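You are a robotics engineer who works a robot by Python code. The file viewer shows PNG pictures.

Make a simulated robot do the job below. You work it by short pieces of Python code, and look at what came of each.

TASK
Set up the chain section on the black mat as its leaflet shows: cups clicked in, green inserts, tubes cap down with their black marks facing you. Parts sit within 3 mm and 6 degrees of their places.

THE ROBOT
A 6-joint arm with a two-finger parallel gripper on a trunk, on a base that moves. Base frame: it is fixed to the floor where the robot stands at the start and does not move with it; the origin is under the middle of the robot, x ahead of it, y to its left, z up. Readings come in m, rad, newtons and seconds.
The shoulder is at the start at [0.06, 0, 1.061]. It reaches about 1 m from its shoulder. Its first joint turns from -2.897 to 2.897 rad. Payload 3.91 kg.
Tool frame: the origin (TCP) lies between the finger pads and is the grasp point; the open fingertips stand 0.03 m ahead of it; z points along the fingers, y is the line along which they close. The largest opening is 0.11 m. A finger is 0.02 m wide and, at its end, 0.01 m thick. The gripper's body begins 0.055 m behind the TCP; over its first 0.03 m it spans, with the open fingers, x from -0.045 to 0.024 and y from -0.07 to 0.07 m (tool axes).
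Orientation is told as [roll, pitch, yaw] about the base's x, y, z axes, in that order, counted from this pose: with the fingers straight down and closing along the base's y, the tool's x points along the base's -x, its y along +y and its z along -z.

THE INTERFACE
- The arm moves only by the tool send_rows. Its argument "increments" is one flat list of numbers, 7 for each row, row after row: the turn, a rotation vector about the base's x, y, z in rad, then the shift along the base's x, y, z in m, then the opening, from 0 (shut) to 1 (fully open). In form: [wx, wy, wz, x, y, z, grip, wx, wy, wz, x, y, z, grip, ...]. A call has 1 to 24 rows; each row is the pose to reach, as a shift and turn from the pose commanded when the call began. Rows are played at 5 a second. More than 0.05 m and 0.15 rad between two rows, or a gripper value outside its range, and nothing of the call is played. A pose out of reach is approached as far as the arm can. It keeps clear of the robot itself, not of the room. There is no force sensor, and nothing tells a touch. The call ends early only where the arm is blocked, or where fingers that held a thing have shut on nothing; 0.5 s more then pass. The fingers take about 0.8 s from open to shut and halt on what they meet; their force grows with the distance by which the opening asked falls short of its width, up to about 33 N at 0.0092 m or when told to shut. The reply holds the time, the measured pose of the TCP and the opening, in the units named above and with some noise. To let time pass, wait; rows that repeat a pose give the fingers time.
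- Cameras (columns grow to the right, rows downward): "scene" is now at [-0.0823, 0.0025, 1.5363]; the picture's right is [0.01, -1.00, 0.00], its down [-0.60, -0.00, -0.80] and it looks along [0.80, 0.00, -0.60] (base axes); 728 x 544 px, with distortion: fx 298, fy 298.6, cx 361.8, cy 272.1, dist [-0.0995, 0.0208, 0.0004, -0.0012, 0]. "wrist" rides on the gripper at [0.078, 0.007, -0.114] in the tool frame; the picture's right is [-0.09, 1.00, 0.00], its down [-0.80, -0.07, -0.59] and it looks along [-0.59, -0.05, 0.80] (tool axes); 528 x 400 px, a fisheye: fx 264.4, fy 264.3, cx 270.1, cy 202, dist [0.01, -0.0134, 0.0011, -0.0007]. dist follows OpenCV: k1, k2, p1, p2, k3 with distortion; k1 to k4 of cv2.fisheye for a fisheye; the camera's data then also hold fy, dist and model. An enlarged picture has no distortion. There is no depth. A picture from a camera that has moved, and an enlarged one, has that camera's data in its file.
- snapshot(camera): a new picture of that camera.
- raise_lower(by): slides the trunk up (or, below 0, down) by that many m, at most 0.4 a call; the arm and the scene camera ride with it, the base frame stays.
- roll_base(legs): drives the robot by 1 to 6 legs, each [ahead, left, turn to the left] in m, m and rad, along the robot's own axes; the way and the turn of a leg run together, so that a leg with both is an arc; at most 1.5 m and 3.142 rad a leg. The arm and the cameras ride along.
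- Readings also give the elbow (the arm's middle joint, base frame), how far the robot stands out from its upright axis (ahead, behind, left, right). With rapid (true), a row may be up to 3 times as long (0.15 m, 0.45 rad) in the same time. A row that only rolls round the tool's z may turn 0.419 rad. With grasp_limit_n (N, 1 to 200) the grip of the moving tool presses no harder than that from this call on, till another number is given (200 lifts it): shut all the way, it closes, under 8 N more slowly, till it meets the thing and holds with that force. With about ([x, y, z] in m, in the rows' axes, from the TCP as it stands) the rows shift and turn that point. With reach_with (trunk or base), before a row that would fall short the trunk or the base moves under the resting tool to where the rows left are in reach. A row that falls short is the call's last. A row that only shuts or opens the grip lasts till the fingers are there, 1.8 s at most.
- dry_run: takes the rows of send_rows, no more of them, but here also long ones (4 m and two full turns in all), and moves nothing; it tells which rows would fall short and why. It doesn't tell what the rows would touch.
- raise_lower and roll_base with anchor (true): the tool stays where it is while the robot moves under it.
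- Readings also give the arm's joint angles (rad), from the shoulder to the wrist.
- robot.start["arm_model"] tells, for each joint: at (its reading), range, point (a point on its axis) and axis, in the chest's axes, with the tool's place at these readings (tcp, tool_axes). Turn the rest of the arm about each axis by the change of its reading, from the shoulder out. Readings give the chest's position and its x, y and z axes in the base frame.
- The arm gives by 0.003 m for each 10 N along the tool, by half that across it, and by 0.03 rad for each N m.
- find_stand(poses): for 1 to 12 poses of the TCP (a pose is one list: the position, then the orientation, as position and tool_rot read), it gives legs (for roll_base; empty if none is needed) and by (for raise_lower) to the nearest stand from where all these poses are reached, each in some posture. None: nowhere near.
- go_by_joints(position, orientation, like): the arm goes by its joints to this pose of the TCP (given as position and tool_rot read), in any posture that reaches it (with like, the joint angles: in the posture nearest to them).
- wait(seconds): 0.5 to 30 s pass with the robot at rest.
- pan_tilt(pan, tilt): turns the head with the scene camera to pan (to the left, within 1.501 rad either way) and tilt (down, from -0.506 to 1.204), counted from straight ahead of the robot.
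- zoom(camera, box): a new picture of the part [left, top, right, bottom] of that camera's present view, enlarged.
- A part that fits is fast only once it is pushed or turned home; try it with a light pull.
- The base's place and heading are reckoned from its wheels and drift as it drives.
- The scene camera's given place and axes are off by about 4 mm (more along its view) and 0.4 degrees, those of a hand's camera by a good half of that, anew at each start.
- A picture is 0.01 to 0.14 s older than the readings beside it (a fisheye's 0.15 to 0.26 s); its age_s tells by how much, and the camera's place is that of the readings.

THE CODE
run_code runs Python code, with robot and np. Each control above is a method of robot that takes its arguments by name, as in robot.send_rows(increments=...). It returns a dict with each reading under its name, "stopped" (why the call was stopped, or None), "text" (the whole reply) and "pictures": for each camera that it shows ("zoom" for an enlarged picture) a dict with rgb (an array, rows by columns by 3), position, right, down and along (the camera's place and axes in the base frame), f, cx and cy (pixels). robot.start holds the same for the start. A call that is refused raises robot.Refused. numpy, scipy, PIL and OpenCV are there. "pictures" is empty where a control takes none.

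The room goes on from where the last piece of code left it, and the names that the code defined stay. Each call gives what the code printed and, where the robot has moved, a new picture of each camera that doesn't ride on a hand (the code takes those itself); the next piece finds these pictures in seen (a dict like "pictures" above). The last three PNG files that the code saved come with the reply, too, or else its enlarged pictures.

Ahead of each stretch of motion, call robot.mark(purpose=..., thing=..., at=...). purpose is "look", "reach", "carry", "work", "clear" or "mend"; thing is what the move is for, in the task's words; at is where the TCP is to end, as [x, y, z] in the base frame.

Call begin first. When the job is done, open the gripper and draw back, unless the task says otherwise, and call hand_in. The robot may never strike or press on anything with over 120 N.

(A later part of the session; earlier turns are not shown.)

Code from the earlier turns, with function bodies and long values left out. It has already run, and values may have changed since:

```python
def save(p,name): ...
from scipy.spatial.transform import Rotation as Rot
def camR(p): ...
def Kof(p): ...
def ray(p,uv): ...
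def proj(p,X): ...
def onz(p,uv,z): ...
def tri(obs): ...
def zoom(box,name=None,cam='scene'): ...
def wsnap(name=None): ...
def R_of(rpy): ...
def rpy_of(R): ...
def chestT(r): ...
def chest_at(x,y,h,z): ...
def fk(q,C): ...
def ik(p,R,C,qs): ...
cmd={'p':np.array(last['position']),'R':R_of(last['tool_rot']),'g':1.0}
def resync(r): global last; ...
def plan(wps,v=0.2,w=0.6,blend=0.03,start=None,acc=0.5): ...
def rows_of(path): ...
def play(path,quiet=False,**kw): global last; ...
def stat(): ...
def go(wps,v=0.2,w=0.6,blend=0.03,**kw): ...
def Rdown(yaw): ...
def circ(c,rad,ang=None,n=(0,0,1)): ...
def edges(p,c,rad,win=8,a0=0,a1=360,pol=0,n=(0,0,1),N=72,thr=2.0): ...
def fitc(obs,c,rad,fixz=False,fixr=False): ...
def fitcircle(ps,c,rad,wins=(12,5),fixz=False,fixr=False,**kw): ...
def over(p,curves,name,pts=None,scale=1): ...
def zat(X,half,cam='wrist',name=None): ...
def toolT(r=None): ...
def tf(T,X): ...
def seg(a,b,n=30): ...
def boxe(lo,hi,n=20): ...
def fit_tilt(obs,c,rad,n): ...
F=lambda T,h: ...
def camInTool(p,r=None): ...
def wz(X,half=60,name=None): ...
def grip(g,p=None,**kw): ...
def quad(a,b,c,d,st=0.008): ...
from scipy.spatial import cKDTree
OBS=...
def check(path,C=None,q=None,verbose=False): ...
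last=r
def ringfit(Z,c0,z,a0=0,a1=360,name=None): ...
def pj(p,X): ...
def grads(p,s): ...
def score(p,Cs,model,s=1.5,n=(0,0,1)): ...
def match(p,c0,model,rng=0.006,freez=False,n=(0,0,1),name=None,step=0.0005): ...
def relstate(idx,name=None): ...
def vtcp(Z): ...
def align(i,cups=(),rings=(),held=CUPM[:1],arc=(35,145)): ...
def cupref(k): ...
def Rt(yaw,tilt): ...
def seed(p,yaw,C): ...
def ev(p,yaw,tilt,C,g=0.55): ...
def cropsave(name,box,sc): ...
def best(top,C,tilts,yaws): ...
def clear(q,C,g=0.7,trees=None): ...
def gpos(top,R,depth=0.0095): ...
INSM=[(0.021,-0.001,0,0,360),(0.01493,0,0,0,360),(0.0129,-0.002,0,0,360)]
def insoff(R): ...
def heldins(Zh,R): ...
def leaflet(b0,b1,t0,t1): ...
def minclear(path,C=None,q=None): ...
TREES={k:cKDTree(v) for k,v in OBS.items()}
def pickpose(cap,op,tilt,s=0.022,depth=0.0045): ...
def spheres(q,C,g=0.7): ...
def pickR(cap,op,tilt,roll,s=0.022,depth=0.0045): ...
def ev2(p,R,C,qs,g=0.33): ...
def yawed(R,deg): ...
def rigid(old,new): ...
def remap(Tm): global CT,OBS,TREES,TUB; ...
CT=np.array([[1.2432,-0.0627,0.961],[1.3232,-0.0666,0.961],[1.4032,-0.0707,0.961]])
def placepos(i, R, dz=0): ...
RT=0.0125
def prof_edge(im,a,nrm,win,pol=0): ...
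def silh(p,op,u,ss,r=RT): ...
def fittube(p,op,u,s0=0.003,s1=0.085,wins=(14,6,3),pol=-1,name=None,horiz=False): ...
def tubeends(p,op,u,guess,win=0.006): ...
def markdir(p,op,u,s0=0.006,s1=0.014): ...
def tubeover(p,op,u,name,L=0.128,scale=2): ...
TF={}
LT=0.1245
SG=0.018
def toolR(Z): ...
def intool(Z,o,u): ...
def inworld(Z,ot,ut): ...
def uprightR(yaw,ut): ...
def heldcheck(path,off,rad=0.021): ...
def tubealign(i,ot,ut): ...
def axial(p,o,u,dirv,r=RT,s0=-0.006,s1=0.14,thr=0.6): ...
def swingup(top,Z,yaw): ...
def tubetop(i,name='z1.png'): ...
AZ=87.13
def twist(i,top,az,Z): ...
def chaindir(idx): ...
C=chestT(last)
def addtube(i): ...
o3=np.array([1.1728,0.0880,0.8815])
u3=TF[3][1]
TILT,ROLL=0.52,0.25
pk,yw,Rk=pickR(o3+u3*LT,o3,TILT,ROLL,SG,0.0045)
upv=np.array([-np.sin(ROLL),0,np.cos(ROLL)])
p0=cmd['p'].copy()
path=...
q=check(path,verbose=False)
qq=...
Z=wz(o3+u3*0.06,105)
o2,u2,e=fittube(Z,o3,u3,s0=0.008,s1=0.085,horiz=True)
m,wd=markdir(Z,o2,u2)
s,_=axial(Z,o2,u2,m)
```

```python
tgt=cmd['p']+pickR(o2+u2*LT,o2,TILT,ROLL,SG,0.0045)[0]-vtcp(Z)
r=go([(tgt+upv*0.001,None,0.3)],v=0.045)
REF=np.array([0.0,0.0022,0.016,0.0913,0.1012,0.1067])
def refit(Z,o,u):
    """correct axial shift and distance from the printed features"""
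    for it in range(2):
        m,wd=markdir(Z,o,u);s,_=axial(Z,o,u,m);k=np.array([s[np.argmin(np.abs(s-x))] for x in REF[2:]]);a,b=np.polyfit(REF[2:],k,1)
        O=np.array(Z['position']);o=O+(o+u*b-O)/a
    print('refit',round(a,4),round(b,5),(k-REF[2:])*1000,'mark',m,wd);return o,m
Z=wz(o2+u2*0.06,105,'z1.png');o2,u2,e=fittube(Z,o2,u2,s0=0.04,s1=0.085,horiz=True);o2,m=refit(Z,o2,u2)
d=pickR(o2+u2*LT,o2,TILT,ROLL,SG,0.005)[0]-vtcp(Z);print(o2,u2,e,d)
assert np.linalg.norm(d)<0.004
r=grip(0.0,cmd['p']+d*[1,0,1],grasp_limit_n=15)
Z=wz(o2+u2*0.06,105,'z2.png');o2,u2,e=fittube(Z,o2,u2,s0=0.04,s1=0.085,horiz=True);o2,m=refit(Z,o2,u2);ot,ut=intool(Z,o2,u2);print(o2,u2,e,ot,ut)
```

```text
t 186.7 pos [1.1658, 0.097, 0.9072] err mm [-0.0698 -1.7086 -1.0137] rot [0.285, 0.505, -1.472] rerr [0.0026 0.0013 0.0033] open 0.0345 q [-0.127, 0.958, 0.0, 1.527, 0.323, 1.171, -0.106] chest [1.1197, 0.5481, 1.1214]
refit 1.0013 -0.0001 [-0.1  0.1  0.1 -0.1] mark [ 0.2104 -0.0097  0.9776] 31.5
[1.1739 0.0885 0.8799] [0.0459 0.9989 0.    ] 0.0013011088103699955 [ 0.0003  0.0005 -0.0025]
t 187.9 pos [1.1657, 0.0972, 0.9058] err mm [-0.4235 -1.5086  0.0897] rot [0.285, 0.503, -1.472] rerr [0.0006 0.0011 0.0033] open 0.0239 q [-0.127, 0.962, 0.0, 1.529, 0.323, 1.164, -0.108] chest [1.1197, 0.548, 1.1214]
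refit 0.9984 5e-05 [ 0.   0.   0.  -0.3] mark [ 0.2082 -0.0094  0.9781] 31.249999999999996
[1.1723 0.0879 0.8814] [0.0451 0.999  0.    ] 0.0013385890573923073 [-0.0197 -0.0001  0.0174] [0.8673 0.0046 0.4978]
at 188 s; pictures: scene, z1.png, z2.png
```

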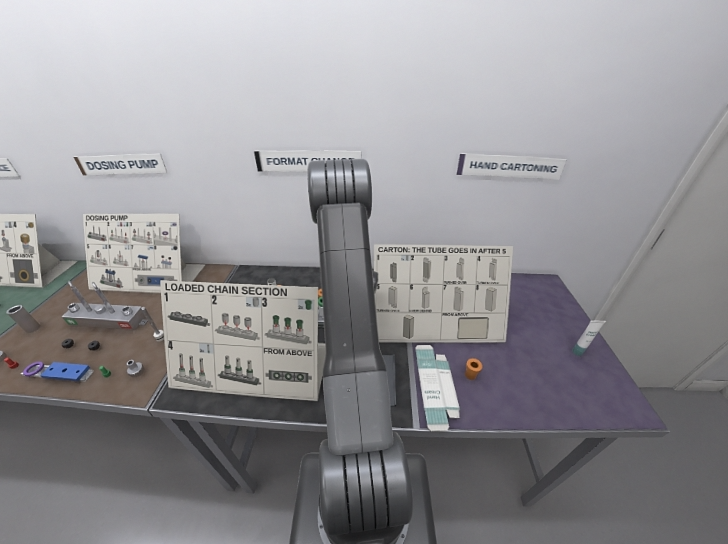

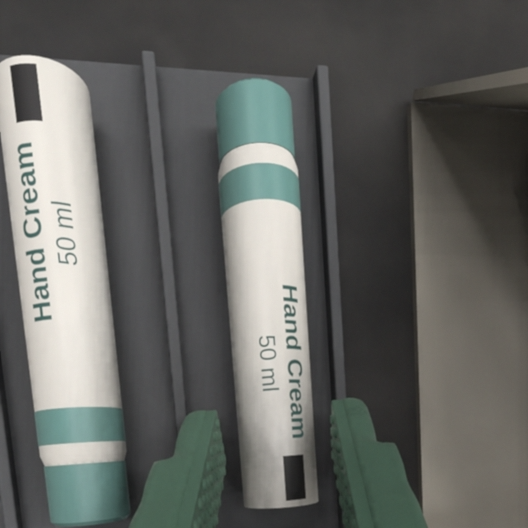

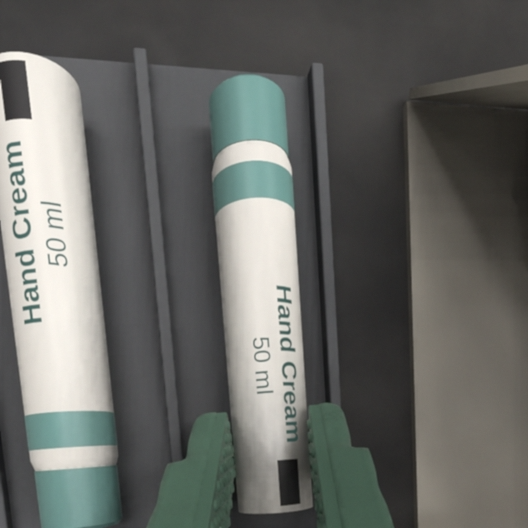

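```python
Rq=uprightR(np.radians(-17),ut); hov=CT[1]+[0,0,0.014]-Rq@(ot+ut*LT)+[-0.002,0.0005,0]
robot.mark(purpose='carry',thing='tube',at=[float(x) for x in hov-[0,0,0.068]])
p0=cmd['p'].copy()
path=plan([(p0+upv*0.13+[-0.004,-0.004,0],None,None),([1.14,0.04,1.15],Rt(np.radians(-78),0.1),None),([1.21,-0.03,1.20],Rt(np.radians(-42),-0.5),None),(hov+[-0.015,0,0.065],Rq,None),(hov+[0,0,0.02],Rq,None),(hov,Rq,None)],v=0.15,w=0.6,blend=0.022)
q=check(path);heldcheck(path,[ot+ut*s for s in np.linspace(0,LT,6)],RT);check(plan([(hov-[0,0,0.07],None,None)],start=path[-1],v=0.05),q=q)
mc=minclear(path);print(mc,minclear(path[4:]));assert mc>0.024
r=play(path)
def tubealign(i,ot,ut):
    W=wsnap('w.png');o,u=inworld(W,ot,ut)
    Z=wz(o+u*0.06,105);o,m=refit(Z,o,u);Zi=wz(o+u*0.125,60)
    c,s=match(Zi,CT[i],INSM,rng=0.006,freez=True);cf,sf=match(Zi,CT[i],INSM,rng=0.006)
    over(Zi,silh(Zi,o,u,np.linspace(0.06,0.105,30))+[circ(o+u*s_,r_,n=u) for s_,r_ in ((0.0913,RT),(LT,0.0105))]+[circ(c,0.01493)],'z2.png')
    tip=o+u*LT;print('u',u,'insert',c,round(s,2),cf,round(sf,2),'tip',tip,'to go',(c-tip)*1000,(cf-tip)*1000)
    return (c+cf)/2-tip
dd=tubealign(1,ot,ut)
```

```text
n 27 ikerr 0.0000 maxdq 0.18 {'black': (0.029, 'foreoff', 0), 'purple': (0.031, 'body', 0), 'wall': (0.258, 'body', 23), 'tube75': (0.594, 'body', 4), 'table': (0.054, 'body', 0), 'chain': (0.066, 'body', 0), 'tube2': (0.077, 'finger', 26)} q end [-0.0623  0.7192  0.      1.4026  1.2557  1.0224 -1.943 ]
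held {'black': (0.049, 0), 'purple': (0.091, 0), 'wall': (0.292, 23), 'tube75': (0.655, 9), 'chain': (0.011, 26), 'tube2': (0.057, 25)}
n 10 ikerr 0.0000 maxdq 0.02 {'black': (0.046, 'body', 0), 'purple': (0.054, 'cam', 8), 'wall': (0.258, 'body', 0), 'tube75': (0.626, 'wristR', 9), 'table': (0.118, 'cam', 9), 'chain': (0.066, 'body', 9), 'tube2': (0.062, 'finger', 8)} q end [-0.0514  0.8524  0.      1.4153  1.3399  0.9914 -2.1121]
0.029 0.045
t 194.3 pos [1.2973, -0.0602, 1.092] err mm [-0.1041 -1.4497  0.8631] rot [-0.016, -1.049, -0.283] rerr [-0.003   0.0016 -0.0002] open 0.0236 q [-0.061, 0.719, 0.0, 1.401, 1.255, 1.023, -1.944] chest [1.1195, 0.5481, 1.1208]
refit 0.9994 2e-05 [ 0.   0.   0.1 -0.2] mark [-0.7409  0.6717  0.0013] 31.250000000000004
u [-0.0036 -0.002  -1.    ] insert [ 1.3215 -0.0665  0.961 ] 2.89 [ 1.3215 -0.0665  0.961 ] 2.89 tip [ 1.3216 -0.0677  0.9766] to go [ -0.1157   1.2552 -15.5892] [ -0.0879   1.2474 -15.6112]
at 194 s; pictures: scene, w.png, z2.png
```

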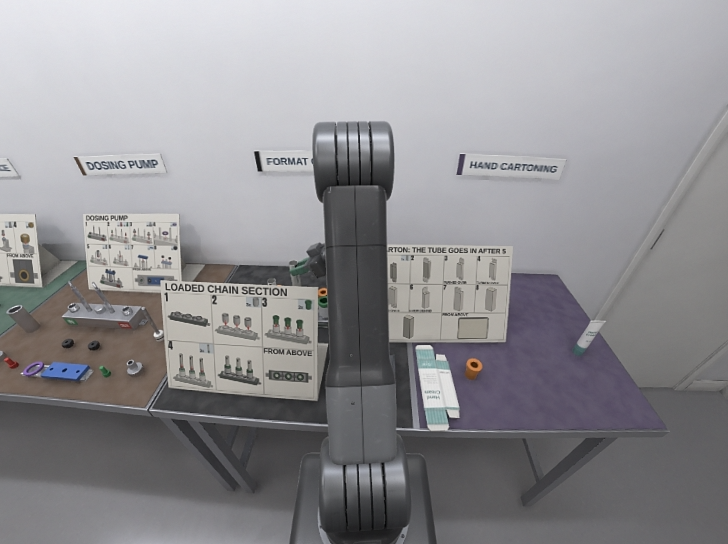

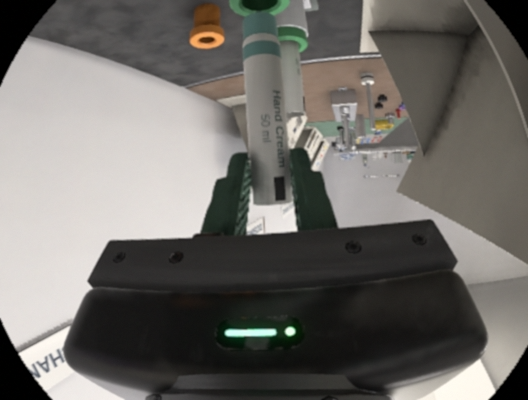

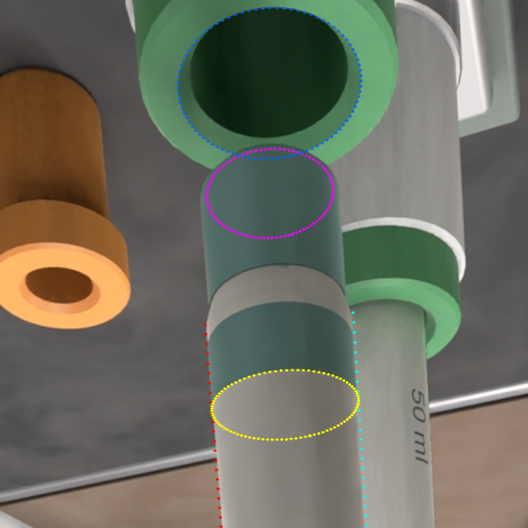

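```python
def tubein(i,dd,ot,ut):
    p0=cmd['p']+dd
    robot.mark(purpose='work',thing='tube',at=[float(x) for x in p0-[0,0,0.054]])
    r=go([(p0+[0,0,0.007],None,None),(p0-[0,0,0.010],None,None)],v=0.04,blend=0.003)
    Zi=wz(CT[i]+[0,0,0.005],55);o,u=inworld(Zi,ot,ut);c,s=match(Zi,CT[i],INSM,rng=0.004,freez=True);e=c-(o+u*0.114);print('entry',e*1000,round(s,2))
    assert last['position'][2]-cmd['p'][2]<0.002 and np.linalg.norm(e[:2])<0.003
    p0=p0+e*[0.6,0.6,0]
    r=go([(p0-[0,0,0.014],None,None),(p0-[0,0,0.0555],None,None)],v=0.035,blend=0.003)
    wsnap('w.png');Zi=wz(CT[i]+[0,0,0.005],55,'z2.png');o,u=inworld(Zi,ot,ut);c,s=match(Zi,CT[i],INSM,rng=0.004,freez=True);print(c,s,o,'stands out',o-c)
    Z=wz(o+u*0.04,85);m,wd=markdir(Z,o,u);az=np.degrees(np.arctan2(m[1],m[0]));print('mark',az,wd)
    return o,c,Zi,az
o,c,Zi,az0=tubein(1,dd,ot,ut)
assert abs(o[2]-c[2]-0.070)<0.003
robot.mark(purpose='reach',thing='tube',at=[float(c[0]),float(c[1]),1.037])
r=swingup(o,Zi,np.radians(-20))
W=wsnap('w.png');top,az,Z=tubetop(1)
```

```text
t 195.8 pos [1.2971, -0.059, 1.0645] err mm [-0.2023 -1.501  -1.0367] rot [-0.018, -1.049, -0.281] rerr [-0.004   0.0019  0.0001] open 0.0236 q [-0.058, 0.764, 0.0, 1.414, 1.288, 1.009, -2.011] chest [1.1193, 0.5473, 1.121]
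entry [-0.1717  0.6905 -0.8152] 2.25
t 197.9 pos [1.2974, -0.0585, 1.0209] err mm [ 0.2006 -1.4153  0.8633] rot [-0.016, -1.049, -0.283] rerr [-0.003   0.0016 -0.0002] open 0.0236 q [-0.051, 0.85, 0.0, 1.419, 1.342, 0.991, -2.117] chest [1.1192, 0.5473, 1.121]
[ 1.3    -0.0594  0.9674] 1.4529301825769334 [ 1.3219 -0.0668  1.03  ] stands out [ 0.0219 -0.0074  0.0625]
mark 137.4082278195249 31.749999999999996
Traceback (most recent call last):
  File "code92", line 14, in <module>
    assert abs(o[2]-c[2]-0.070)<0.003
           ^^^^^^^^^^^^^^^^^^^^^^^^^^
AssertionError
at 198 s; pictures: scene, w.png, z2.png
```

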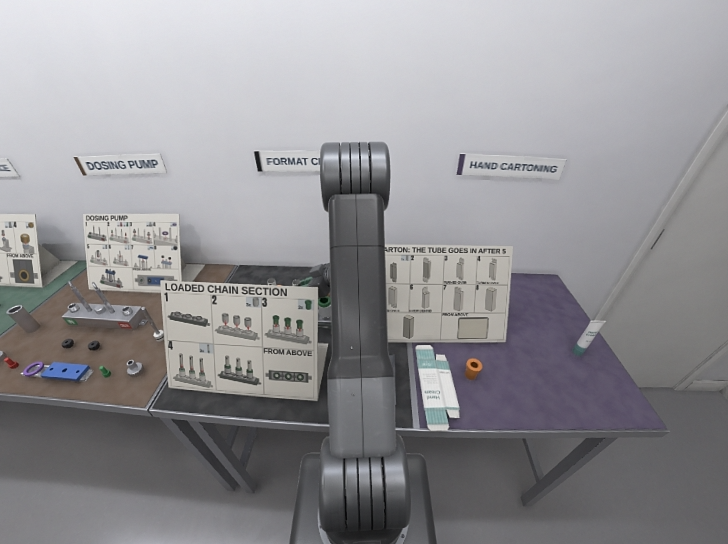

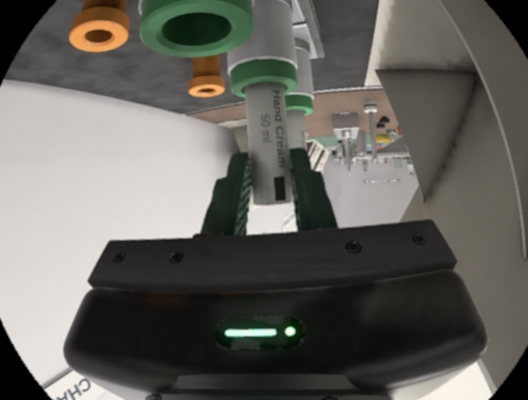

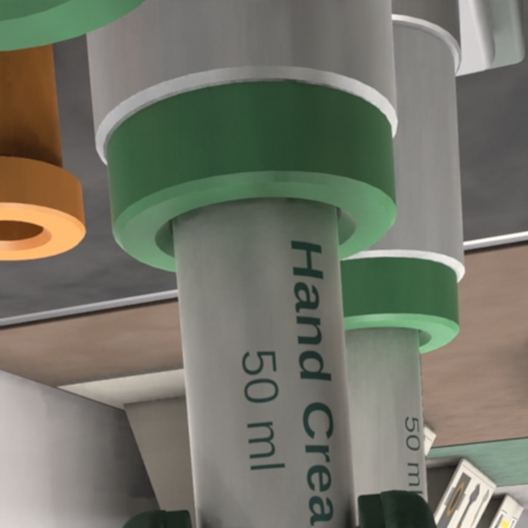

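```python
robot.mark(purpose='reach',thing='tube',at=[1.322,-0.067,1.037])
r=swingup(np.r_[o[:2],1.031],Zi,np.radians(-20))
def tubetop(i,name='z1.png'):
    Zi=wz(CT[i]+[0,0,0.03],60);g=CT[i]+[0,0,0.070]
    c,s=match(Zi,CT[i],[INSM[0],INSM[1]],rng=0.004,freez=True)
    Z=wz(g-[0,0,0.008],42)
    tf_,s3=match(Z,c+[0,0,0.0695],[(0.01245,0,0,0,360),(0.01195,0,1,0,360)],rng=0.002,step=0.0002)
    dn=np.array([0,0,-1.]);m,wd=markdir(Z,tf_,dn);az=np.degrees(np.arctan2(m[1],m[0]))
    over(Z,[circ(tf_,RT),seg(tf_+RT*m,tf_+RT*m+0.05*dn)]+silh(Z,tf_,dn,np.linspace(0,.07,20)),name)
    print('insert',c,round(s,2),'top',tf_,round(s3,2),'top-vtcp',(tf_-vtcp(Z))*1000,'mark az %.1f width %.1f'%(az,wd))
    return tf_,az,Z
W=wsnap('w.png');top,az,Z=tubetop(1)
```

```text
n 14 ikerr 0.0000 maxdq 0.15 {'black': (0.056, 'body', 2), 'purple': (0.056, 'cam', 0), 'wall': (0.234, 'body', 13), 'tube75': (0.628, 'wristR', 0), 'table': (0.122, 'cam', 0), 'chain': (0.068, 'body', 0), 'tube2': (0.056, 'finger', 12)} q end [-0.4665  0.8312  0.      1.2013 -0.0019  1.1081 -0.7567]
t 201.9 pos [1.3227, -0.066, 1.0368] err mm [ 1.7052 -1.5647 -0.2   ] rot [-0.001, -0.002, -0.35] rerr [-0.0016 -0.0015 -0.0009] open 0.0396 q [-0.464, 0.834, 0.0, 1.196, -0.002, 1.108, -0.759] chest [1.1197, 0.5479, 1.1216]
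insert [ 1.3231 -0.0662  0.961 ] 2.43 top [ 1.3231 -0.0663  1.0305] 4.73 top-vtcp [-0.1309  0.2295 -5.688 ] mark az 137.6 width 32.8
at 202 s; pictures: scene, w.png, z1.png
```

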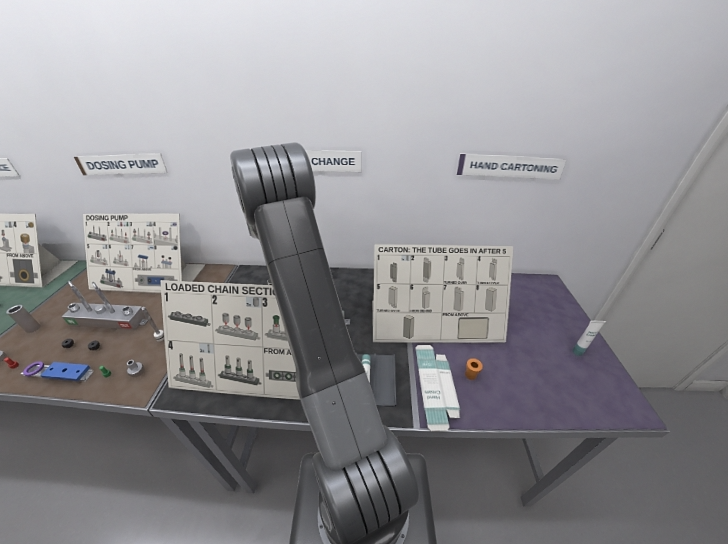

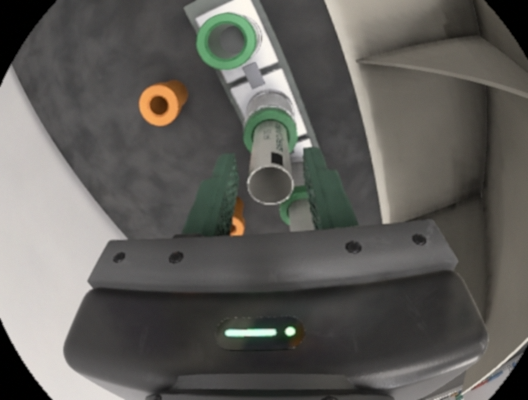

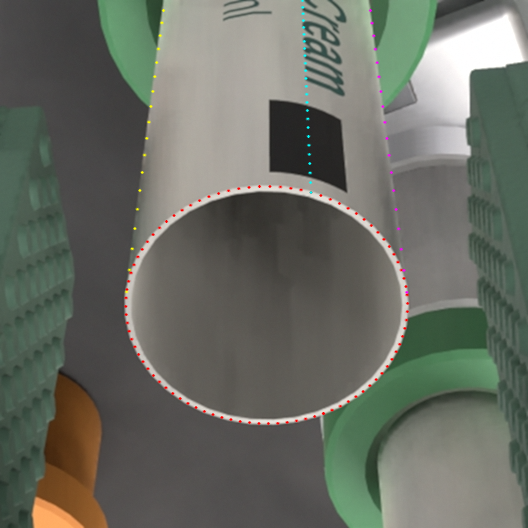

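```python
def twist(i,top,az,Z):
    d=(top-vtcp(Z))*[0.8,0.8,0];dz=(top-vtcp(Z))[2]
    robot.mark(purpose='work',thing='tube',at=[float(x) for x in cmd['p']+d])
    r=grip(0.0,cmd['p']+d,grasp_limit_n=12)
    Z=wz(top-[0,0,0.008],42,'z2.png');m,wd=markdir(Z,vtcp(Z)+[0,0,dz],np.array([0,0,-1.]));az1=np.degrees(np.arctan2(m[1],m[0]));print('after closing',az1,wd)
    a=az1 if abs(az1-az)>2.5 else (az+az1)/2
    path=plan([(None,yawed(cmd['R'],AZ-a),None)],v=0.1,w=0.6);check(path);assert minclear(path)>0.02
    r=play(path)
    robot.mark(purpose='clear',thing='tube',at=[float(x) for x in cmd['p']+[0,0,0.06]])
    r=grip(0.34)
    wsnap('w.png');return tubetop(i)
top,az,Z=twist(1,top,az,Z);chaindir([0,1,2])
```

```text
t 204.1 pos [1.3212, -0.0651, 1.0373] err mm [ 0.3099 -0.8483  0.3   ] rot [0.001, 0.0, -0.35] rerr [ 0.0009 -0.0003 -0.0009] open 0.0239 q [-0.464, 0.834, 0.0, 1.197, -0.002, 1.112, -0.759] chest [1.1197, 0.5479, 1.1215]
after closing 137.69659354553409 32.25000000000001
n 10 ikerr 0.0000 maxdq 0.12 {'black': (0.035, 'cam', 9), 'purple': (0.161, 'cam', 0), 'wall': (0.231, 'body', 3), 'tube75': (0.718, 'upper', 0), 'table': (0.22, 'body', 0), 'chain': (0.127, 'body', 0), 'tube2': (0.035, 'finger', 8)} q end [-0.4652  0.8324  0.      1.2005 -0.0011  1.1075  0.123 ]
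t 206.3 pos [1.3209, -0.0653, 1.0373] err mm [ 0.0099 -1.0483  0.3   ] rot [0.004, 0.004, -1.229] rerr [ 0.0051 -0.0024  0.0014] open 0.0239 q [-0.463, 0.834, 0.0, 1.196, 0.002, 1.114, 0.117] chest [1.1197, 0.5479, 1.1216]
t 207.0 pos [1.3219, -0.0658, 1.0357] err mm [ 1.0099 -1.5483 -1.3   ] rot [-0.002, 0.002, -1.229] rerr [0.0012 0.0026 0.0014] open 0.0376 q [-0.464, 0.834, 0.0, 1.197, -0.002, 1.11, 0.119] chest [1.1197, 0.5479, 1.1216]
insert [ 1.3218 -0.0674  0.9625] 2.6 top [ 1.3213 -0.068   1.032 ] 4.35 top-vtcp [-0.9077  0.1909 -5.597 ] mark az 87.3 width 32.8
0 [ 1.2418 -0.0643  0.961 ] 3.2
1 [ 1.3219 -0.0678  0.961 ] 2.16
2 [ 1.4018 -0.0721  0.961 ] 2.14
front az 87.21072012754654
at 207 s; pictures: scene, z2.png, w.png, z1.png
```

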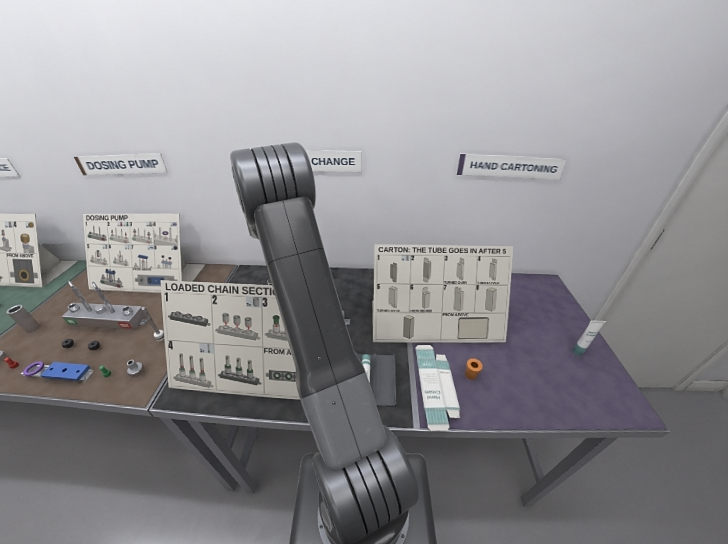

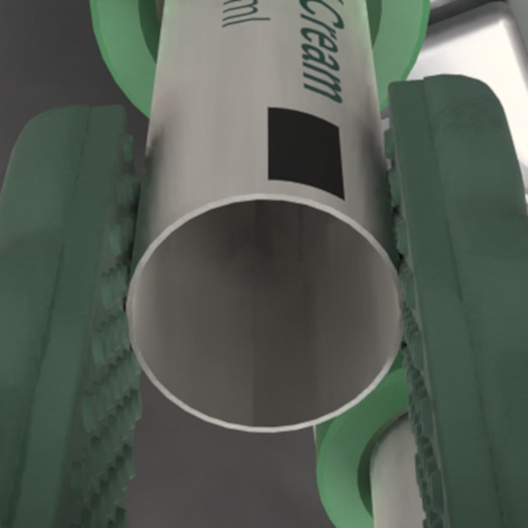

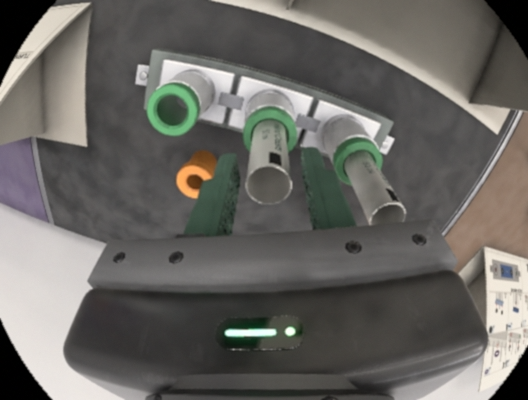

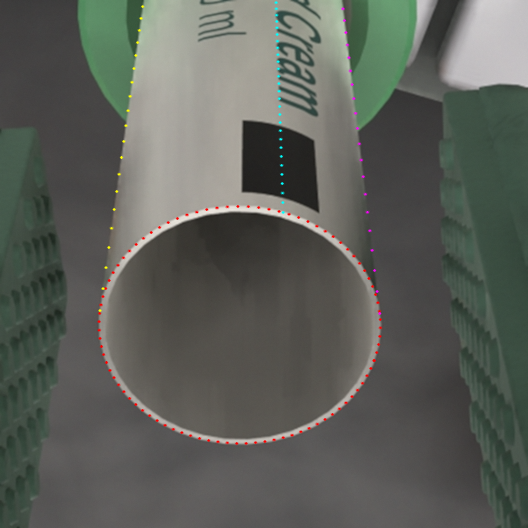

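```python
o5=np.array([1.1189,0.2157,0.881]);u5=TF[2][1]
for nm,C in [('here',chestT(last)),('x-0.1',chest_at(1.02,0.548,-np.pi/2,1.121)),('x-.07,y+.05',chest_at(1.05,0.6,-np.pi/2,1.121))]:
    print(nm)
    for tilt in (0.35,0.45,0.52):
        for roll in (0,-0.1,-0.2):
            p,yw,R=pickR(o5+u5*LT,o5,tilt,roll,SG,0.005);q,e=ik(p,R,C,[-0.1,0.3,0,2.4,0,0.3,-2.9]);print(' ',tilt,roll,round(e,4),q,min(clear(q,C,.3).values()))
```

```text
here
  0.35 0 0.0136 [-0.2831  0.8085  0.      2.3647  0.1951 -0.388  -3.002 ] (0.067, 'body')
  0.35 -0.1 0.0409 [-0.3588  0.8849  0.      2.3897  0.2839 -0.5061 -3.002 ] (0.059, 'body')
  0.35 -0.2 0.062 [-0.5149  1.0162  0.      2.4218  0.4691 -0.6873 -3.002 ] (0.042, 'body')
  0.45 0 0.0083 [-0.345   0.8766  0.      2.4128  0.2683 -0.5992 -3.002 ] (0.064, 'body')
  0.45 -0.1 0.0304 [-0.4552  0.9701  0.      2.4298  0.3979 -0.7194 -3.002 ] (0.053, 'body')
  0.45 -0.2 0.0477 [-0.5742  1.068   0.      2.4391  0.5382 -0.8214 -3.002 ] (0.04, 'body')
  0.52 0 0.0016 [-0.3827  0.9224  0.      2.435   0.3126 -0.7252 -3.002 ] (0.063, 'body')
  0.52 -0.1 0.021 [-0.4942  1.0098  0.      2.4427  0.4443 -0.8212 -3.002 ] (0.051, 'body')
  0.52 -0.2 0.0369 [-0.6033  1.0978  0.      2.4445  0.5737 -0.899  -3.002 ] (0.039, 'body')
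x-0.1
  0.35 0 0.0275 [-0.6331  0.8215  0.      2.2755  0.536  -0.334  -3.002 ] (0.058, 'body')
  0.35 -0.1 0.0521 [-0.6823  0.8842  0.      2.292   0.5814 -0.4185 -3.002 ] (0.049, 'body')
  0.35 -0.2 0.0753 [-0.7508  0.9564  0.      2.3079  0.6545 -0.5105 -3.002 ] (0.039, 'body')
  0.45 0 0.0203 [-0.71    0.861   0.      2.3032  0.6221 -0.4873 -3.002 ] (0.056, 'body')
  0.45 -0.1 0.0431 [-0.7647  0.929   0.      2.3144  0.6743 -0.5663 -3.002 ] (0.048, 'body')
  0.45 -0.2 0.0648 [-0.8287  1.0003  0.      2.3234  0.7416 -0.6417 -3.002 ] (0.035, 'body')
  0.52 0 0.014 [-0.762   0.8888  0.      2.3142  0.6818 -0.5805 -3.002 ] (0.055, 'body')
  0.52 -0.1 0.0359 [-0.8161  0.9581  0.      2.3218  0.7334 -0.653  -3.002 ] (0.045, 'body')
  0.52 -0.2 0.0568 [-0.8758  1.0287  0.      2.3275  0.7953 -0.7195 -3.002 ] (0.033, 'body')
x-.07,y+.05
  0.35 0 0.0318 [-0.4094  0.7967  0.      2.1901  0.3066 -0.2159 -3.002 ] (0.061, 'body')
  0.35 -0.1 0.0598 [-0.419   0.8269  0.      2.204   0.3031 -0.2611 -3.002 ] (0.054, 'body')
  0.35 -0.2 0.0878 [-0.4528  0.8746  0.      2.2271  0.3376 -0.3447 -3.002 ] (0.044, 'body')
  0.45 0 0.0289 [-0.4684  0.8419  0.      2.2413  0.3759 -0.415  -3.002 ] (0.054, 'body')
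  0.45 -0.1 0.0556 [-0.5088  0.8974  0.      2.2624  0.4147 -0.5039 -3.002 ] (0.045, 'body')
  0.45 -0.2 0.0806 [-0.5902  0.9795  0.      2.2885  0.5101 -0.6312 -3.002 ] (0.034, 'body')
  0.52 0 0.0249 [-0.5162  0.8801  0.      2.2679  0.4326 -0.5465 -3.002 ] (0.05, 'body')
  0.52 -0.1 0.0501 [-0.571   0.9463  0.      2.2871  0.49   -0.6438 -3.002 ] (0.041, 'body')
  0.52 -0.2 0.0731 [-0.6502  1.0264  0.      2.305   0.5817 -0.7509 -3.002 ] (0.031, 'body')
at 207 s; pictures: none, as the robot has not moved
```

```python
C=chestT(last)
for tilt in (0.52,0.58,0.64):
    for roll in (0,0.03,0.06):
        p,yw,R=pickR(o5+u5*LT,o5,tilt,roll,SG,0.005);q,e=ik(p,R,C,[-0.3,0.9,0,2.4,0.3,-0.7,-2.9]);q2,e2=ik(p+[0,0,0.035],R,C,q);print(' ',tilt,roll,round(e,4),q,round(e2,4),q2,min(clear(q,C,.3).values()))
for a in (0.93,0.99,1.05):
    print(a,[(y,)+ev2(placepos(0,Rt(np.radians(y),-a)),Rt(np.radians(y),-a),C,[0,.9,0,1.3,1.2,1.0,-1.5-np.radians(y)])+ev2(placepos(0,Rt(np.radians(y),-a),0.07),Rt(np.radians(y),-a),C,[0,.9,0,1.3,1.2,1.0,-1.5-np.radians(y)]) for y in (-45,-40,-35,-30,-25,-20)])
```

```text
0.52 0 0.0016 [-0.3827  0.9224  0.      2.435   0.3126 -0.7252 -3.002 ] 0.0153 [-0.3665  0.7783  0.      2.471   0.2926 -0.6385 -3.002 ] (0.063, 'body')
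  0.52 0.03 0.0 [-0.3554  0.9218  0.      2.4443  0.2554 -0.737  -2.9691] 0.0079 [-0.3401  0.7485  0.      2.464   0.2635 -0.5977 -3.002 ] (0.062, 'body')
  0.52 0.06 0.0 [-0.3269  0.9286  0.      2.4566  0.1925 -0.762  -2.93  ] 0.0001 [-0.3224  0.724   0.      2.4579  0.245  -0.5638 -3.002 ] (0.061, 'body')
  0.58 0 0.0 [-0.4137  0.9875  0.      2.4611  0.3242 -0.8664 -2.966 ] 0.0089 [-0.4103  0.8233  0.      2.4902  0.3441 -0.7515 -3.002 ] (0.059, 'body')
  0.58 0.03 0.0 [-0.3861  0.9947  0.      2.473   0.2681 -0.892  -2.9326] 0.0024 [-0.3796  0.7924  0.      2.4853  0.3096 -0.7133 -3.002 ] (0.058, 'body')
  0.58 0.06 0.0 [-0.3565  1.0018  0.      2.484   0.2131 -0.9174 -2.9035] 0.0 [-0.3526  0.7877  0.      2.4924  0.2551 -0.7174 -2.97  ] (0.056, 'body')
  0.64 0 0.0 [-0.4484  1.0736  0.      2.4865  0.3369 -1.0266 -2.9156] 0.0011 [-0.4422  0.8596  0.      2.5024  0.3823 -0.8434 -3.002 ] (0.055, 'body')
  0.64 0.03 0.0 [-0.4199  1.0815  0.      2.4974  0.2871 -1.0538 -2.8904] 0.0 [-0.4145  0.8608  0.      2.5123  0.3273 -0.8582 -2.9685] (0.053, 'body')
  0.64 0.06 0.0 [-0.3895  1.0891  0.      2.5075  0.2376 -1.0805 -2.8689] 0.0 [-0.3861  0.8697  0.      2.5245  0.2691 -0.8848 -2.9312] (0.052, 'body')
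0.93 [(-45, 0.04, 'bl:body', 0.024, 'bl:body'), (-40, 0.042, 'bl:body', 0.032, 'bl:body'), (-35, 0.043, 'pu:body', 0.04, 'bl:body'), (-30, 0.037, 'pu:body', 0.047, 'bl:body'), (-25, 0.033, 'pu:body', 0.054, 'bl:body'), (-20, 0.03, 'pu:body', 0.05, 'pu:body')]
0.99 [(-45, 0.038, 'bl:body', 0.023, 'bl:body'), (-40, 0.041, 'bl:body', 0.032, 'bl:body'), (-35, 0.041, 'pu:body', 0.04, 'bl:body'), (-30, 0.034, 'pu:body', 0.047, 'bl:body'), (-25, 0.029, 'pu:body', 0.053, 'pu:body'), (-20, 0.027, 'pu:body', 0.047, 'pu:body')]
1.05 [(-45, 0.038, 'bl:body', 0.022, 'bl:body'), (-40, 0.042, 'bl:body', 0.032, 'bl:body'), (-35, 0.038, 'pu:body', 0.041, 'bl:body'), (-30, 0.031, 'pu:body', 0.047, 'bl:body'), (-25, 0.026, 'pu:body', 0.05, 'pu:body'), (-20, 0.023, 'pu:body', 0.043, 'pu:body')]
at 207 s; pictures: none, as the robot has not moved
```

```python
TILT,ROLL=0.5,-0.15
pk,yw,Rk=pickR(o5+u5*LT,o5,TILT,ROLL,SG,0.0047);upv=np.array([-np.sin(ROLL),0,np.cos(ROLL)])
qg,e=ik(pk,Rk,C,[-0.5,0.9,0,2.4,-2.5,0.7,-0.2]);qh,e2=ik(pk+upv*0.035,Rk,C,qg);qh2,e3=ik(pk+upv*0.08+[0,-0.01,0],Rk,C,qh);print(e,qg,e2,qh,e3,qh2,clear(qg,C,.3))
def jwps(qs,gs,n=8):
    out=[]
    for a,b,ga,gb in zip(qs[:-1],qs[1:],gs[:-1],gs[1:]):
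        for f in np.linspace(0,1,n+1)[1:]:
            T=fk(a+(b-a)*f,C)[0];out.append((T[:3,3],Rot.from_matrix(T[:3,:3]).as_matrix(),ga+(gb-ga)*f))
    return out
qn=np.array(last['joint angles']);p0=cmd['p'].copy()
qa,_=ik(p0+[0,0,0.06],cmd['R'],C,qn)
Rb=Rt(np.radians(-45),0.0)
qb,_=ik(np.array([1.21,0.0,1.21]),Rot.from_euler('y',0.15).as_matrix()@Rb,C,qa)
qc,e=ik(np.array([1.14,0.13,1.16]),Rot.from_euler('y',0.3).as_matrix()@Rt(np.radians(10),0.1),C,qb);print(qa,qb,qc,e)
wp=[(p0+[0,0,0.06],None,None)]+jwps([qa,qb,qc,qh2,qh],[0.34,0.34,0.33,0.3,0.3])
path=plan(wp,v=0.17,w=0.62,blend=0.02)
qq=qn
for p,R,g in path:
    qq,e=ik(p,R,C,qq);o_=clear(qq,C,g);print(p,qq,o_['black'],o_['purple'][0])
print(robot.dry_run(increments=rows_of(path[::-2][::-1]+[(pk,Rk,0.3)]))['text'])
```

```text
0.019060311771417003 [ 0.0389  0.8887  0.      2.4812 -2.8623  0.7381 -0.2749] 0.010770157673326364 [ 0.0571  0.7163  0.      2.5005 -2.8623  0.5917 -0.3168] 6.0380319452439616e-09 [ 0.0695  0.4925  0.      2.4834 -2.8     0.3629 -0.4162] {'black': (0.044, 'body'), 'purple': (0.159, 'finger'), 'wall': (0.481, 'upper'), 'tube75': (0.639, 'body'), 'table': (0.058, 'body'), 'chain': (0.239, 'cam'), 'tube2': (0.323, 'cam')}
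[-0.4654  0.7609  0.      1.1426 -0.0011  1.2369  0.123 ] [-0.3772  0.4798  0.      1.2948 -0.142   1.4225 -0.3856] [-0.4456  0.2621  0.      1.8276 -0.3895  1.2376 -1.1411] 5.3522559725881955e-12
[ 1.3209 -0.0643  1.0435] [-0.4653  0.824   0.      1.1954 -0.0011  1.121   0.123 ] (0.039, 'cam') 0.169
[ 1.3209 -0.0643  1.0632] [-0.4654  0.7995  0.      1.1782 -0.0011  1.1628  0.123 ] (0.052, 'cam') 0.171
[ 1.3184 -0.0632  1.0934] [-0.4634  0.7614  0.      1.1535 -0.0042  1.2269  0.1116] (0.076, 'cam') 0.174
[ 1.3009 -0.0553  1.1188] [-0.4496  0.7104  0.      1.1702 -0.0263  1.2702  0.0319] (0.087, 'body') 0.167
[ 1.2793 -0.0445  1.1417] [-0.4325  0.6558  0.      1.1998 -0.0536  1.3063 -0.0668] (0.089, 'finger') 0.162
[ 1.2576 -0.0322  1.1639] [-0.4154  0.6011  0.      1.2294 -0.081   1.3424 -0.1657] (0.077, 'finger') 0.152
[ 1.236  -0.0184  1.1852] [-0.3982  0.5463  0.      1.2591 -0.1085  1.3786 -0.2649] (0.068, 'finger') 0.146
[ 1.2153 -0.0033  1.204 ] [-0.3825  0.4931  0.      1.2912 -0.1363  1.4111 -0.3644] (0.064, 'finger') 0.146
[1.2035 0.0127 1.2049] [-0.384   0.4578  0.      1.3485 -0.1667  1.4042 -0.4624] (0.054, 'finger') 0.15
[1.1952 0.0287 1.1985] [-0.3926  0.4303  0.      1.416  -0.1981  1.3808 -0.5581] (0.044, 'finger') 0.154
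[1.1867 0.0447 1.1922] [-0.4012  0.403   0.      1.4826 -0.2291  1.3577 -0.6526] (0.041, 'finger') 0.159
[1.1782 0.0607 1.1861] [-0.4096  0.3762  0.      1.5485 -0.2596  1.3348 -0.7459] (0.048, 'finger') 0.164
[1.1695 0.0767 1.18  ] [-0.418   0.3496  0.      1.6135 -0.2898  1.3122 -0.8382] (0.06, 'finger') 0.171
[1.1608 0.0926 1.174 ] [-0.4263  0.3233  0.      1.6778 -0.3197  1.2898 -0.9294] (0.07, 'finger') 0.178
[1.1521 0.1084 1.1681] [-0.4344  0.2973  0.      1.7415 -0.3493  1.2677 -1.0196] (0.073, 'body') 0.186
[1.1429 0.1235 1.1623] [-0.4418  0.2725  0.      1.8039 -0.3812  1.2452 -1.1061] (0.065, 'body') 0.194
[1.1244 0.1211 1.1604] [-0.4289  0.2695  0.      1.852  -0.4799  1.2047 -1.1191] (0.065, 'body') 0.187
[1.0999 0.1072 1.1611] [-0.3962  0.2843  0.      1.8936 -0.6315  1.1491 -1.0727] (0.072, 'body') 0.174
[1.08   0.0937 1.1617] [-0.3631  0.3     0.      1.9379 -0.7897  1.0895 -1.0255] (0.079, 'body') 0.162
[1.0639 0.0808 1.1619] [-0.3262  0.3164  0.      1.9843 -0.9592  1.0278 -0.9733] (0.084, 'body') 0.151
[1.0543 0.0697 1.1591] [-0.2901  0.3332  0.      2.0332 -1.1323  0.9624 -0.9217] (0.082, 'body') 0.14
[1.0494 0.0608 1.1535] [-0.2501  0.3505  0.      2.0826 -1.3143  0.8972 -0.8652] (0.077, 'body') 0.129
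[1.0508 0.0557 1.1429] [-0.212   0.3676  0.      2.1327 -1.4943  0.8307 -0.8111] (0.068, 'body') 0.119
[1.0561 0.0554 1.1283] [-0.1732  0.384   0.      2.1821 -1.6728  0.7661 -0.7567] (0.061, 'body') 0.112
[1.0649 0.0599 1.1101] [-0.1353  0.4006  0.      2.2292 -1.8481  0.7032 -0.7037] (0.057, 'body') 0.107
[1.0756 0.0707 1.0894] [-0.0999  0.4149  0.      2.2761 -2.0124  0.6418 -0.6548] (0.055, 'body') 0.107
[1.0872 0.0854 1.0677] [-0.0639  0.4309  0.      2.3186 -2.1775  0.5842 -0.6048] (0.055, 'body') 0.11
[1.099  0.1065 1.0464] [-0.0312  0.4428  0.      2.3621 -2.3273  0.5268 -0.5612] (0.055, 'body') 0.121
[1.1106 0.1298 1.0257] [ 0.0016  0.4586  0.      2.4002 -2.4793  0.4746 -0.5146] (0.052, 'body') 0.135
[1.1207 0.1566 1.0088] [ 0.0308  0.4672  0.      2.4379 -2.6091  0.4232 -0.4781] (0.057, 'body') 0.154
[1.1301 0.184  0.9928] [ 0.0582  0.4839  0.      2.4709 -2.7404  0.3811 -0.436 ] (0.066, 'body') 0.172
[1.1331 0.1987 0.9693] [ 0.0649  0.5797  0.      2.4905 -2.8271  0.4528 -0.375 ] (0.065, 'body') 0.173
[1.1326 0.2029 0.9502] [ 0.0592  0.6815  0.      2.4983 -2.8546  0.5565 -0.3307] (0.06, 'body') 0.169
[1.1326 0.2044 0.9438] [ 0.0571  0.7163  0.      2.5005 -2.8623  0.5917 -0.3168] (0.058, 'body') 0.169
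would fall short: row 16, 17, 18 (row 16: the arm would meet the robot's body; short by 0.004 m and 0.017 rad; another posture of the arm reaches the last pose; with reach_with the robot looks for a place from which the rows are in reach)
at 207 s; pictures: scene
```

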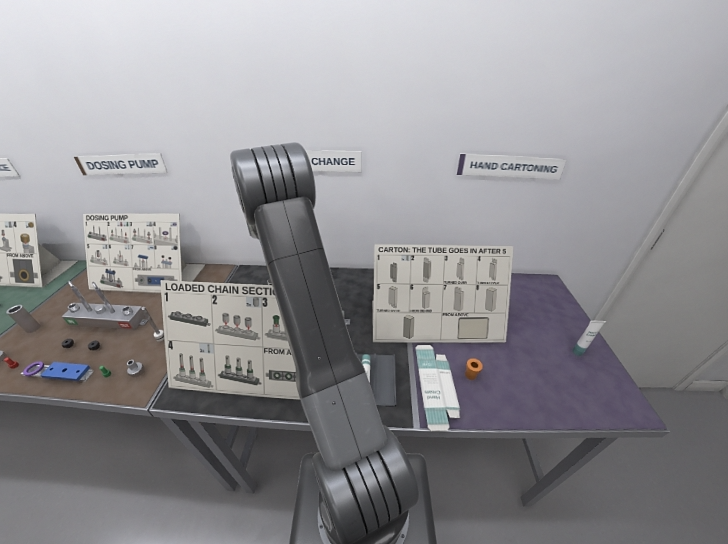

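```python
addtube(1)
for b in [(1.08,0.62),(1.0,0.62),(1.08,0.68),(1.0,0.68),(0.95,0.62),(1.05,0.72)]:
    C=chest_at(*b,-np.pi/2,1.121);print(b)
    for tilt,roll in [(0.4,-0.15),(0.5,-0.15)]:
        p,yw,R=pickR(o5+u5*LT,o5,tilt,roll,SG,0.0047);q,e=ik(p,R,C,[-0.3,0.8,0,2.2,-1.6,0.4,-1.2]);q2,e2=ik(p+[0.01,0,0.07],R,C,q);print('  ',tilt,roll,round(e,4),q,round(e2,4),q2,min(clear(q,C,.3).values()))
    for a in (1.07,1.17):
        R=Rt(np.radians(-36),-a);print('   place',a,ev2(placepos(0,R),R,C,[0,.9,0,1.3,1.2,1.0,-1.5]),ev2(placepos(0,R,0.07),R,C,[0,.9,0,1.3,1.2,1.0,-1.5]))
    q,e=ik(CT[0]+[0,0,0.076],Rdown(-1.4),C,[-.4,1,0,1,0,1.1,0]);print('   twist',round(e,4),q,clear(q,C,.35)['black'],ik(CT[0]+[0,0,0.14],Rdown(-1.4),C,q))
```

```text
(1.08, 0.62)
   0.4 -0.15 0.0 [-0.0688  0.8073  0.      2.2678 -2.6093  0.3679 -0.4545] 0.0 [-0.2085  0.57    0.      2.3164 -1.9817  0.2563 -0.9667] (0.051, 'body')
   0.5 -0.15 0.0 [-0.0554  0.8413  0.      2.3006 -2.7715  0.521  -0.3075] 0.0 [-0.1384  0.5817  0.      2.3401 -2.4195  0.336  -0.6016] (0.056, 'body')
   place 1.07 (0.038, 'pu:body') (0.04, 'bl:body')
   place 1.17 (0.033, 'pu:body') (0.039, 'bl:body')
   twist 0.0 [-0.3598  0.9475  0.      0.9749 -0.0013  1.2195  0.1894] (0.035, 'cam') (array([-0.3599,  0.8823,  0.    ,  0.908 , -0.0013,  1.3517,  0.1894]), np.float64(9.672494525923884e-12))
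(1.0, 0.62)
   0.4 -0.15 0.0 [-0.391   0.816   0.      2.2292 -2.1859  0.3638 -0.5641] 0.0 [-0.5601  0.6037  0.      2.2362 -1.4515  0.3452 -1.1672] (0.051, 'body')
   0.5 -0.15 0.0 [-0.383   0.8418  0.      2.2591 -2.3951  0.4902 -0.3632] 0.0 [-0.5037  0.6135  0.      2.2851 -1.8928  0.393  -0.7843] (0.056, 'body')
   place 1.07 (0.038, 'pu:body') (0.04, 'bl:body')
   place 1.17 (0.033, 'pu:body') (0.039, 'bl:body')
   twist 0.0 [-0.4719  1.004   0.      0.8619 -0.0012  1.2762  0.3014] (0.035, 'cam') (array([-0.472 ,  0.9438,  0.    ,  0.7914, -0.0012,  1.4069,  0.3014]), np.float64(1.0336481337316536e-10))
(1.08, 0.68)
   0.4 -0.15 0.0 [-0.0834  0.827   0.      2.1305 -2.3764  0.2747 -0.6844] 0.0 [-0.2425  0.6306  0.      2.1659 -1.5968  0.2465 -1.3302] (0.051, 'body')
   0.5 -0.15 0.0 [-0.0554  0.8445  0.      2.1541 -2.6488  0.3905 -0.4437] 0.0 [-0.1448  0.6335  0.      2.1999 -2.2029  0.2772 -0.8221] (0.056, 'body')
   place 1.07 (0.038, 'pu:body') (0.04, 'bl:body')
   place 1.17 (0.033, 'pu:body') (0.039, 'bl:body')
   twist 0.0 [-0.3295  1.087   0.      0.6928 -0.0013  1.3621  0.159 ] (0.035, 'cam') (array([-0.3296,  1.035 ,  0.    ,  0.6137, -0.0012,  1.4932,  0.1589]), np.float64(5.578057686419735e-09))
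(1.0, 0.68)
   0.4 -0.15 0.0 [-0.3676  0.8434  0.      2.0931 -1.9383  0.3088 -0.8506] 0.0 [-0.5152  0.6621  0.      2.0768 -1.2133  0.3541 -1.4654] (0.051, 'body')
   0.5 -0.15 0.0 [-0.3366  0.8577  0.      2.1227 -2.2651  0.4034 -0.5584] 0.0 [-0.4518  0.6647  0.      2.1435 -1.7281  0.357  -1.0147] (0.056, 'body')
   place 1.07 (0.038, 'pu:body') (0.04, 'bl:body')
   place 1.17 (0.033, 'pu:body') (0.039, 'bl:body')
   twist 0.0 [-0.434   1.153   0.      0.5575 -0.0012  1.4315  0.2634] (0.035, 'cam') (array([-0.4341,  1.1085,  0.    ,  0.4677, -0.0012,  1.5657,  0.2634]), np.float64(1.1641676355355047e-12))
(0.95, 0.62)
   0.4 -0.15 0.0 [-0.5805  0.828   0.      2.1727 -1.8673  0.3644 -0.7035] 0.0 [-0.7287  0.634   0.      2.1462 -1.1821  0.4133 -1.2855] (0.051, 'body')
   0.5 -0.15 0.0 [-0.5696  0.8484  0.      2.2042 -2.1226  0.469  -0.4604] 0.0 [-0.6947  0.6421  0.      2.2089 -1.583   0.4348 -0.9212] (0.056, 'body')
   place 1.07 (0.038, 'pu:body') (0.04, 'bl:body')
   place 1.17 (0.033, 'pu:body') (0.039, 'bl:body')
   twist 0.0 [-0.5367  1.0524  0.      0.764  -0.0012  1.3258  0.3662] (0.035, 'cam') (array([-0.5368,  0.9968,  0.    ,  0.6891, -0.0011,  1.4563,  0.3661]), np.float64(9.782533033476175e-10))
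(1.05, 0.72)
   0.4 -0.15 0.0 [-0.2038  0.8575  0.      2.03   -1.992   0.2557 -0.9607] 0.0 [-0.356   0.6844  0.      2.0205 -1.1985  0.3055 -1.6347] (0.051, 'body')
   0.5 -0.15 0.0 [-0.1581  0.8672  0.      2.0536 -2.3892  0.3381 -0.6134] 0.0 [-0.266   0.6835  0.      2.0889 -1.8383  0.2871 -1.0824] (0.056, 'body')
   place 1.07 (0.038, 'pu:body') (0.04, 'bl:body')
   place 1.17 (0.033, 'pu:body') (0.039, 'bl:body')
   twist 0.0 [-0.3502  1.2316  0.      0.3939 -0.0012  1.5164  0.1795] (0.035, 'cam') (array([-0.3503,  1.1998,  0.    ,  0.2822, -0.0012,  1.6599,  0.1794]), np.float64(2.3153271867895097e-08))
at 207 s; pictures: none, as the robot has not moved
```

```python
TILT,ROLL=0.45,-0.15
pk,yw,Rk=pickR(o5+u5*LT,o5,TILT,ROLL,SG,0.0047)
p0=cmd['p'].copy()
path=plan([(p0+[0,0,0.07],None,None),([1.265,-0.02,1.22],Rot.from_euler('y',0.1).as_matrix()@Rt(np.radians(-35),0.0),None)],v=0.16,blend=0.025)
check(path);r=play(path)
robot.mark(purpose='reach',thing='tube',at=[float(x) for x in pk])
r=robot.roll_base(legs=[[-0.10,-0.115,0]]);print(r['text']);resync(r)
W=wsnap('w.png')
```

```text
n 10 ikerr 0.0000 maxdq 0.12 {'black': (0.039, 'cam', 0), 'purple': (0.169, 'body', 0), 'wall': (0.241, 'body', 0), 'tube75': (0.718, 'upper', 0), 'table': (0.226, 'body', 0), 'chain': (0.133, 'body', 0), 'tube2': (0.035, 'finger', 0), 'tube1': (0.003, 'finger', 0)} q end [-0.4426  0.5427  0.      1.1601 -0.0918  1.4807 -0.5095]
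t 209.5 pos [1.2639, -0.0212, 1.2187] err mm [-1.1 -1.2 -1.3] rot [-0.059, 0.082, -0.612] rerr [-0.0012  0.001   0.0013] open 0.0376 q [-0.44, 0.545, 0.0, 1.157, -0.091, 1.482, -0.515] chest [1.1193, 0.5483, 1.1216]
t: 211.2
position: [1.1475, 0.0766, 1.2197]
tool_rot: [-0.057, 0.082, -0.615]
opening: 0.0376
joint angles: [-0.44, 0.545, 0.0, 1.157, -0.091, 1.482, -0.513]
elbow: [1.0764, 0.4243, 1.5137]
trunk travel left (down, up): [-0.536, 0.004]
robot x, y, heading: [1.0029, 0.6471, -1.573]
stands out: [0.629, 0.28, 0.28, 0.28]
chest position: [1.0033, 0.6465, 1.1205]
chest axes: [[-0.0042, -1.0, -0.001], [1.0, -0.0042, -0.0005], [0.0005, -0.001, 1.0]]
head pan, tilt: [0.007, 0.646]
at 211 s; pictures: scene, w.png
```

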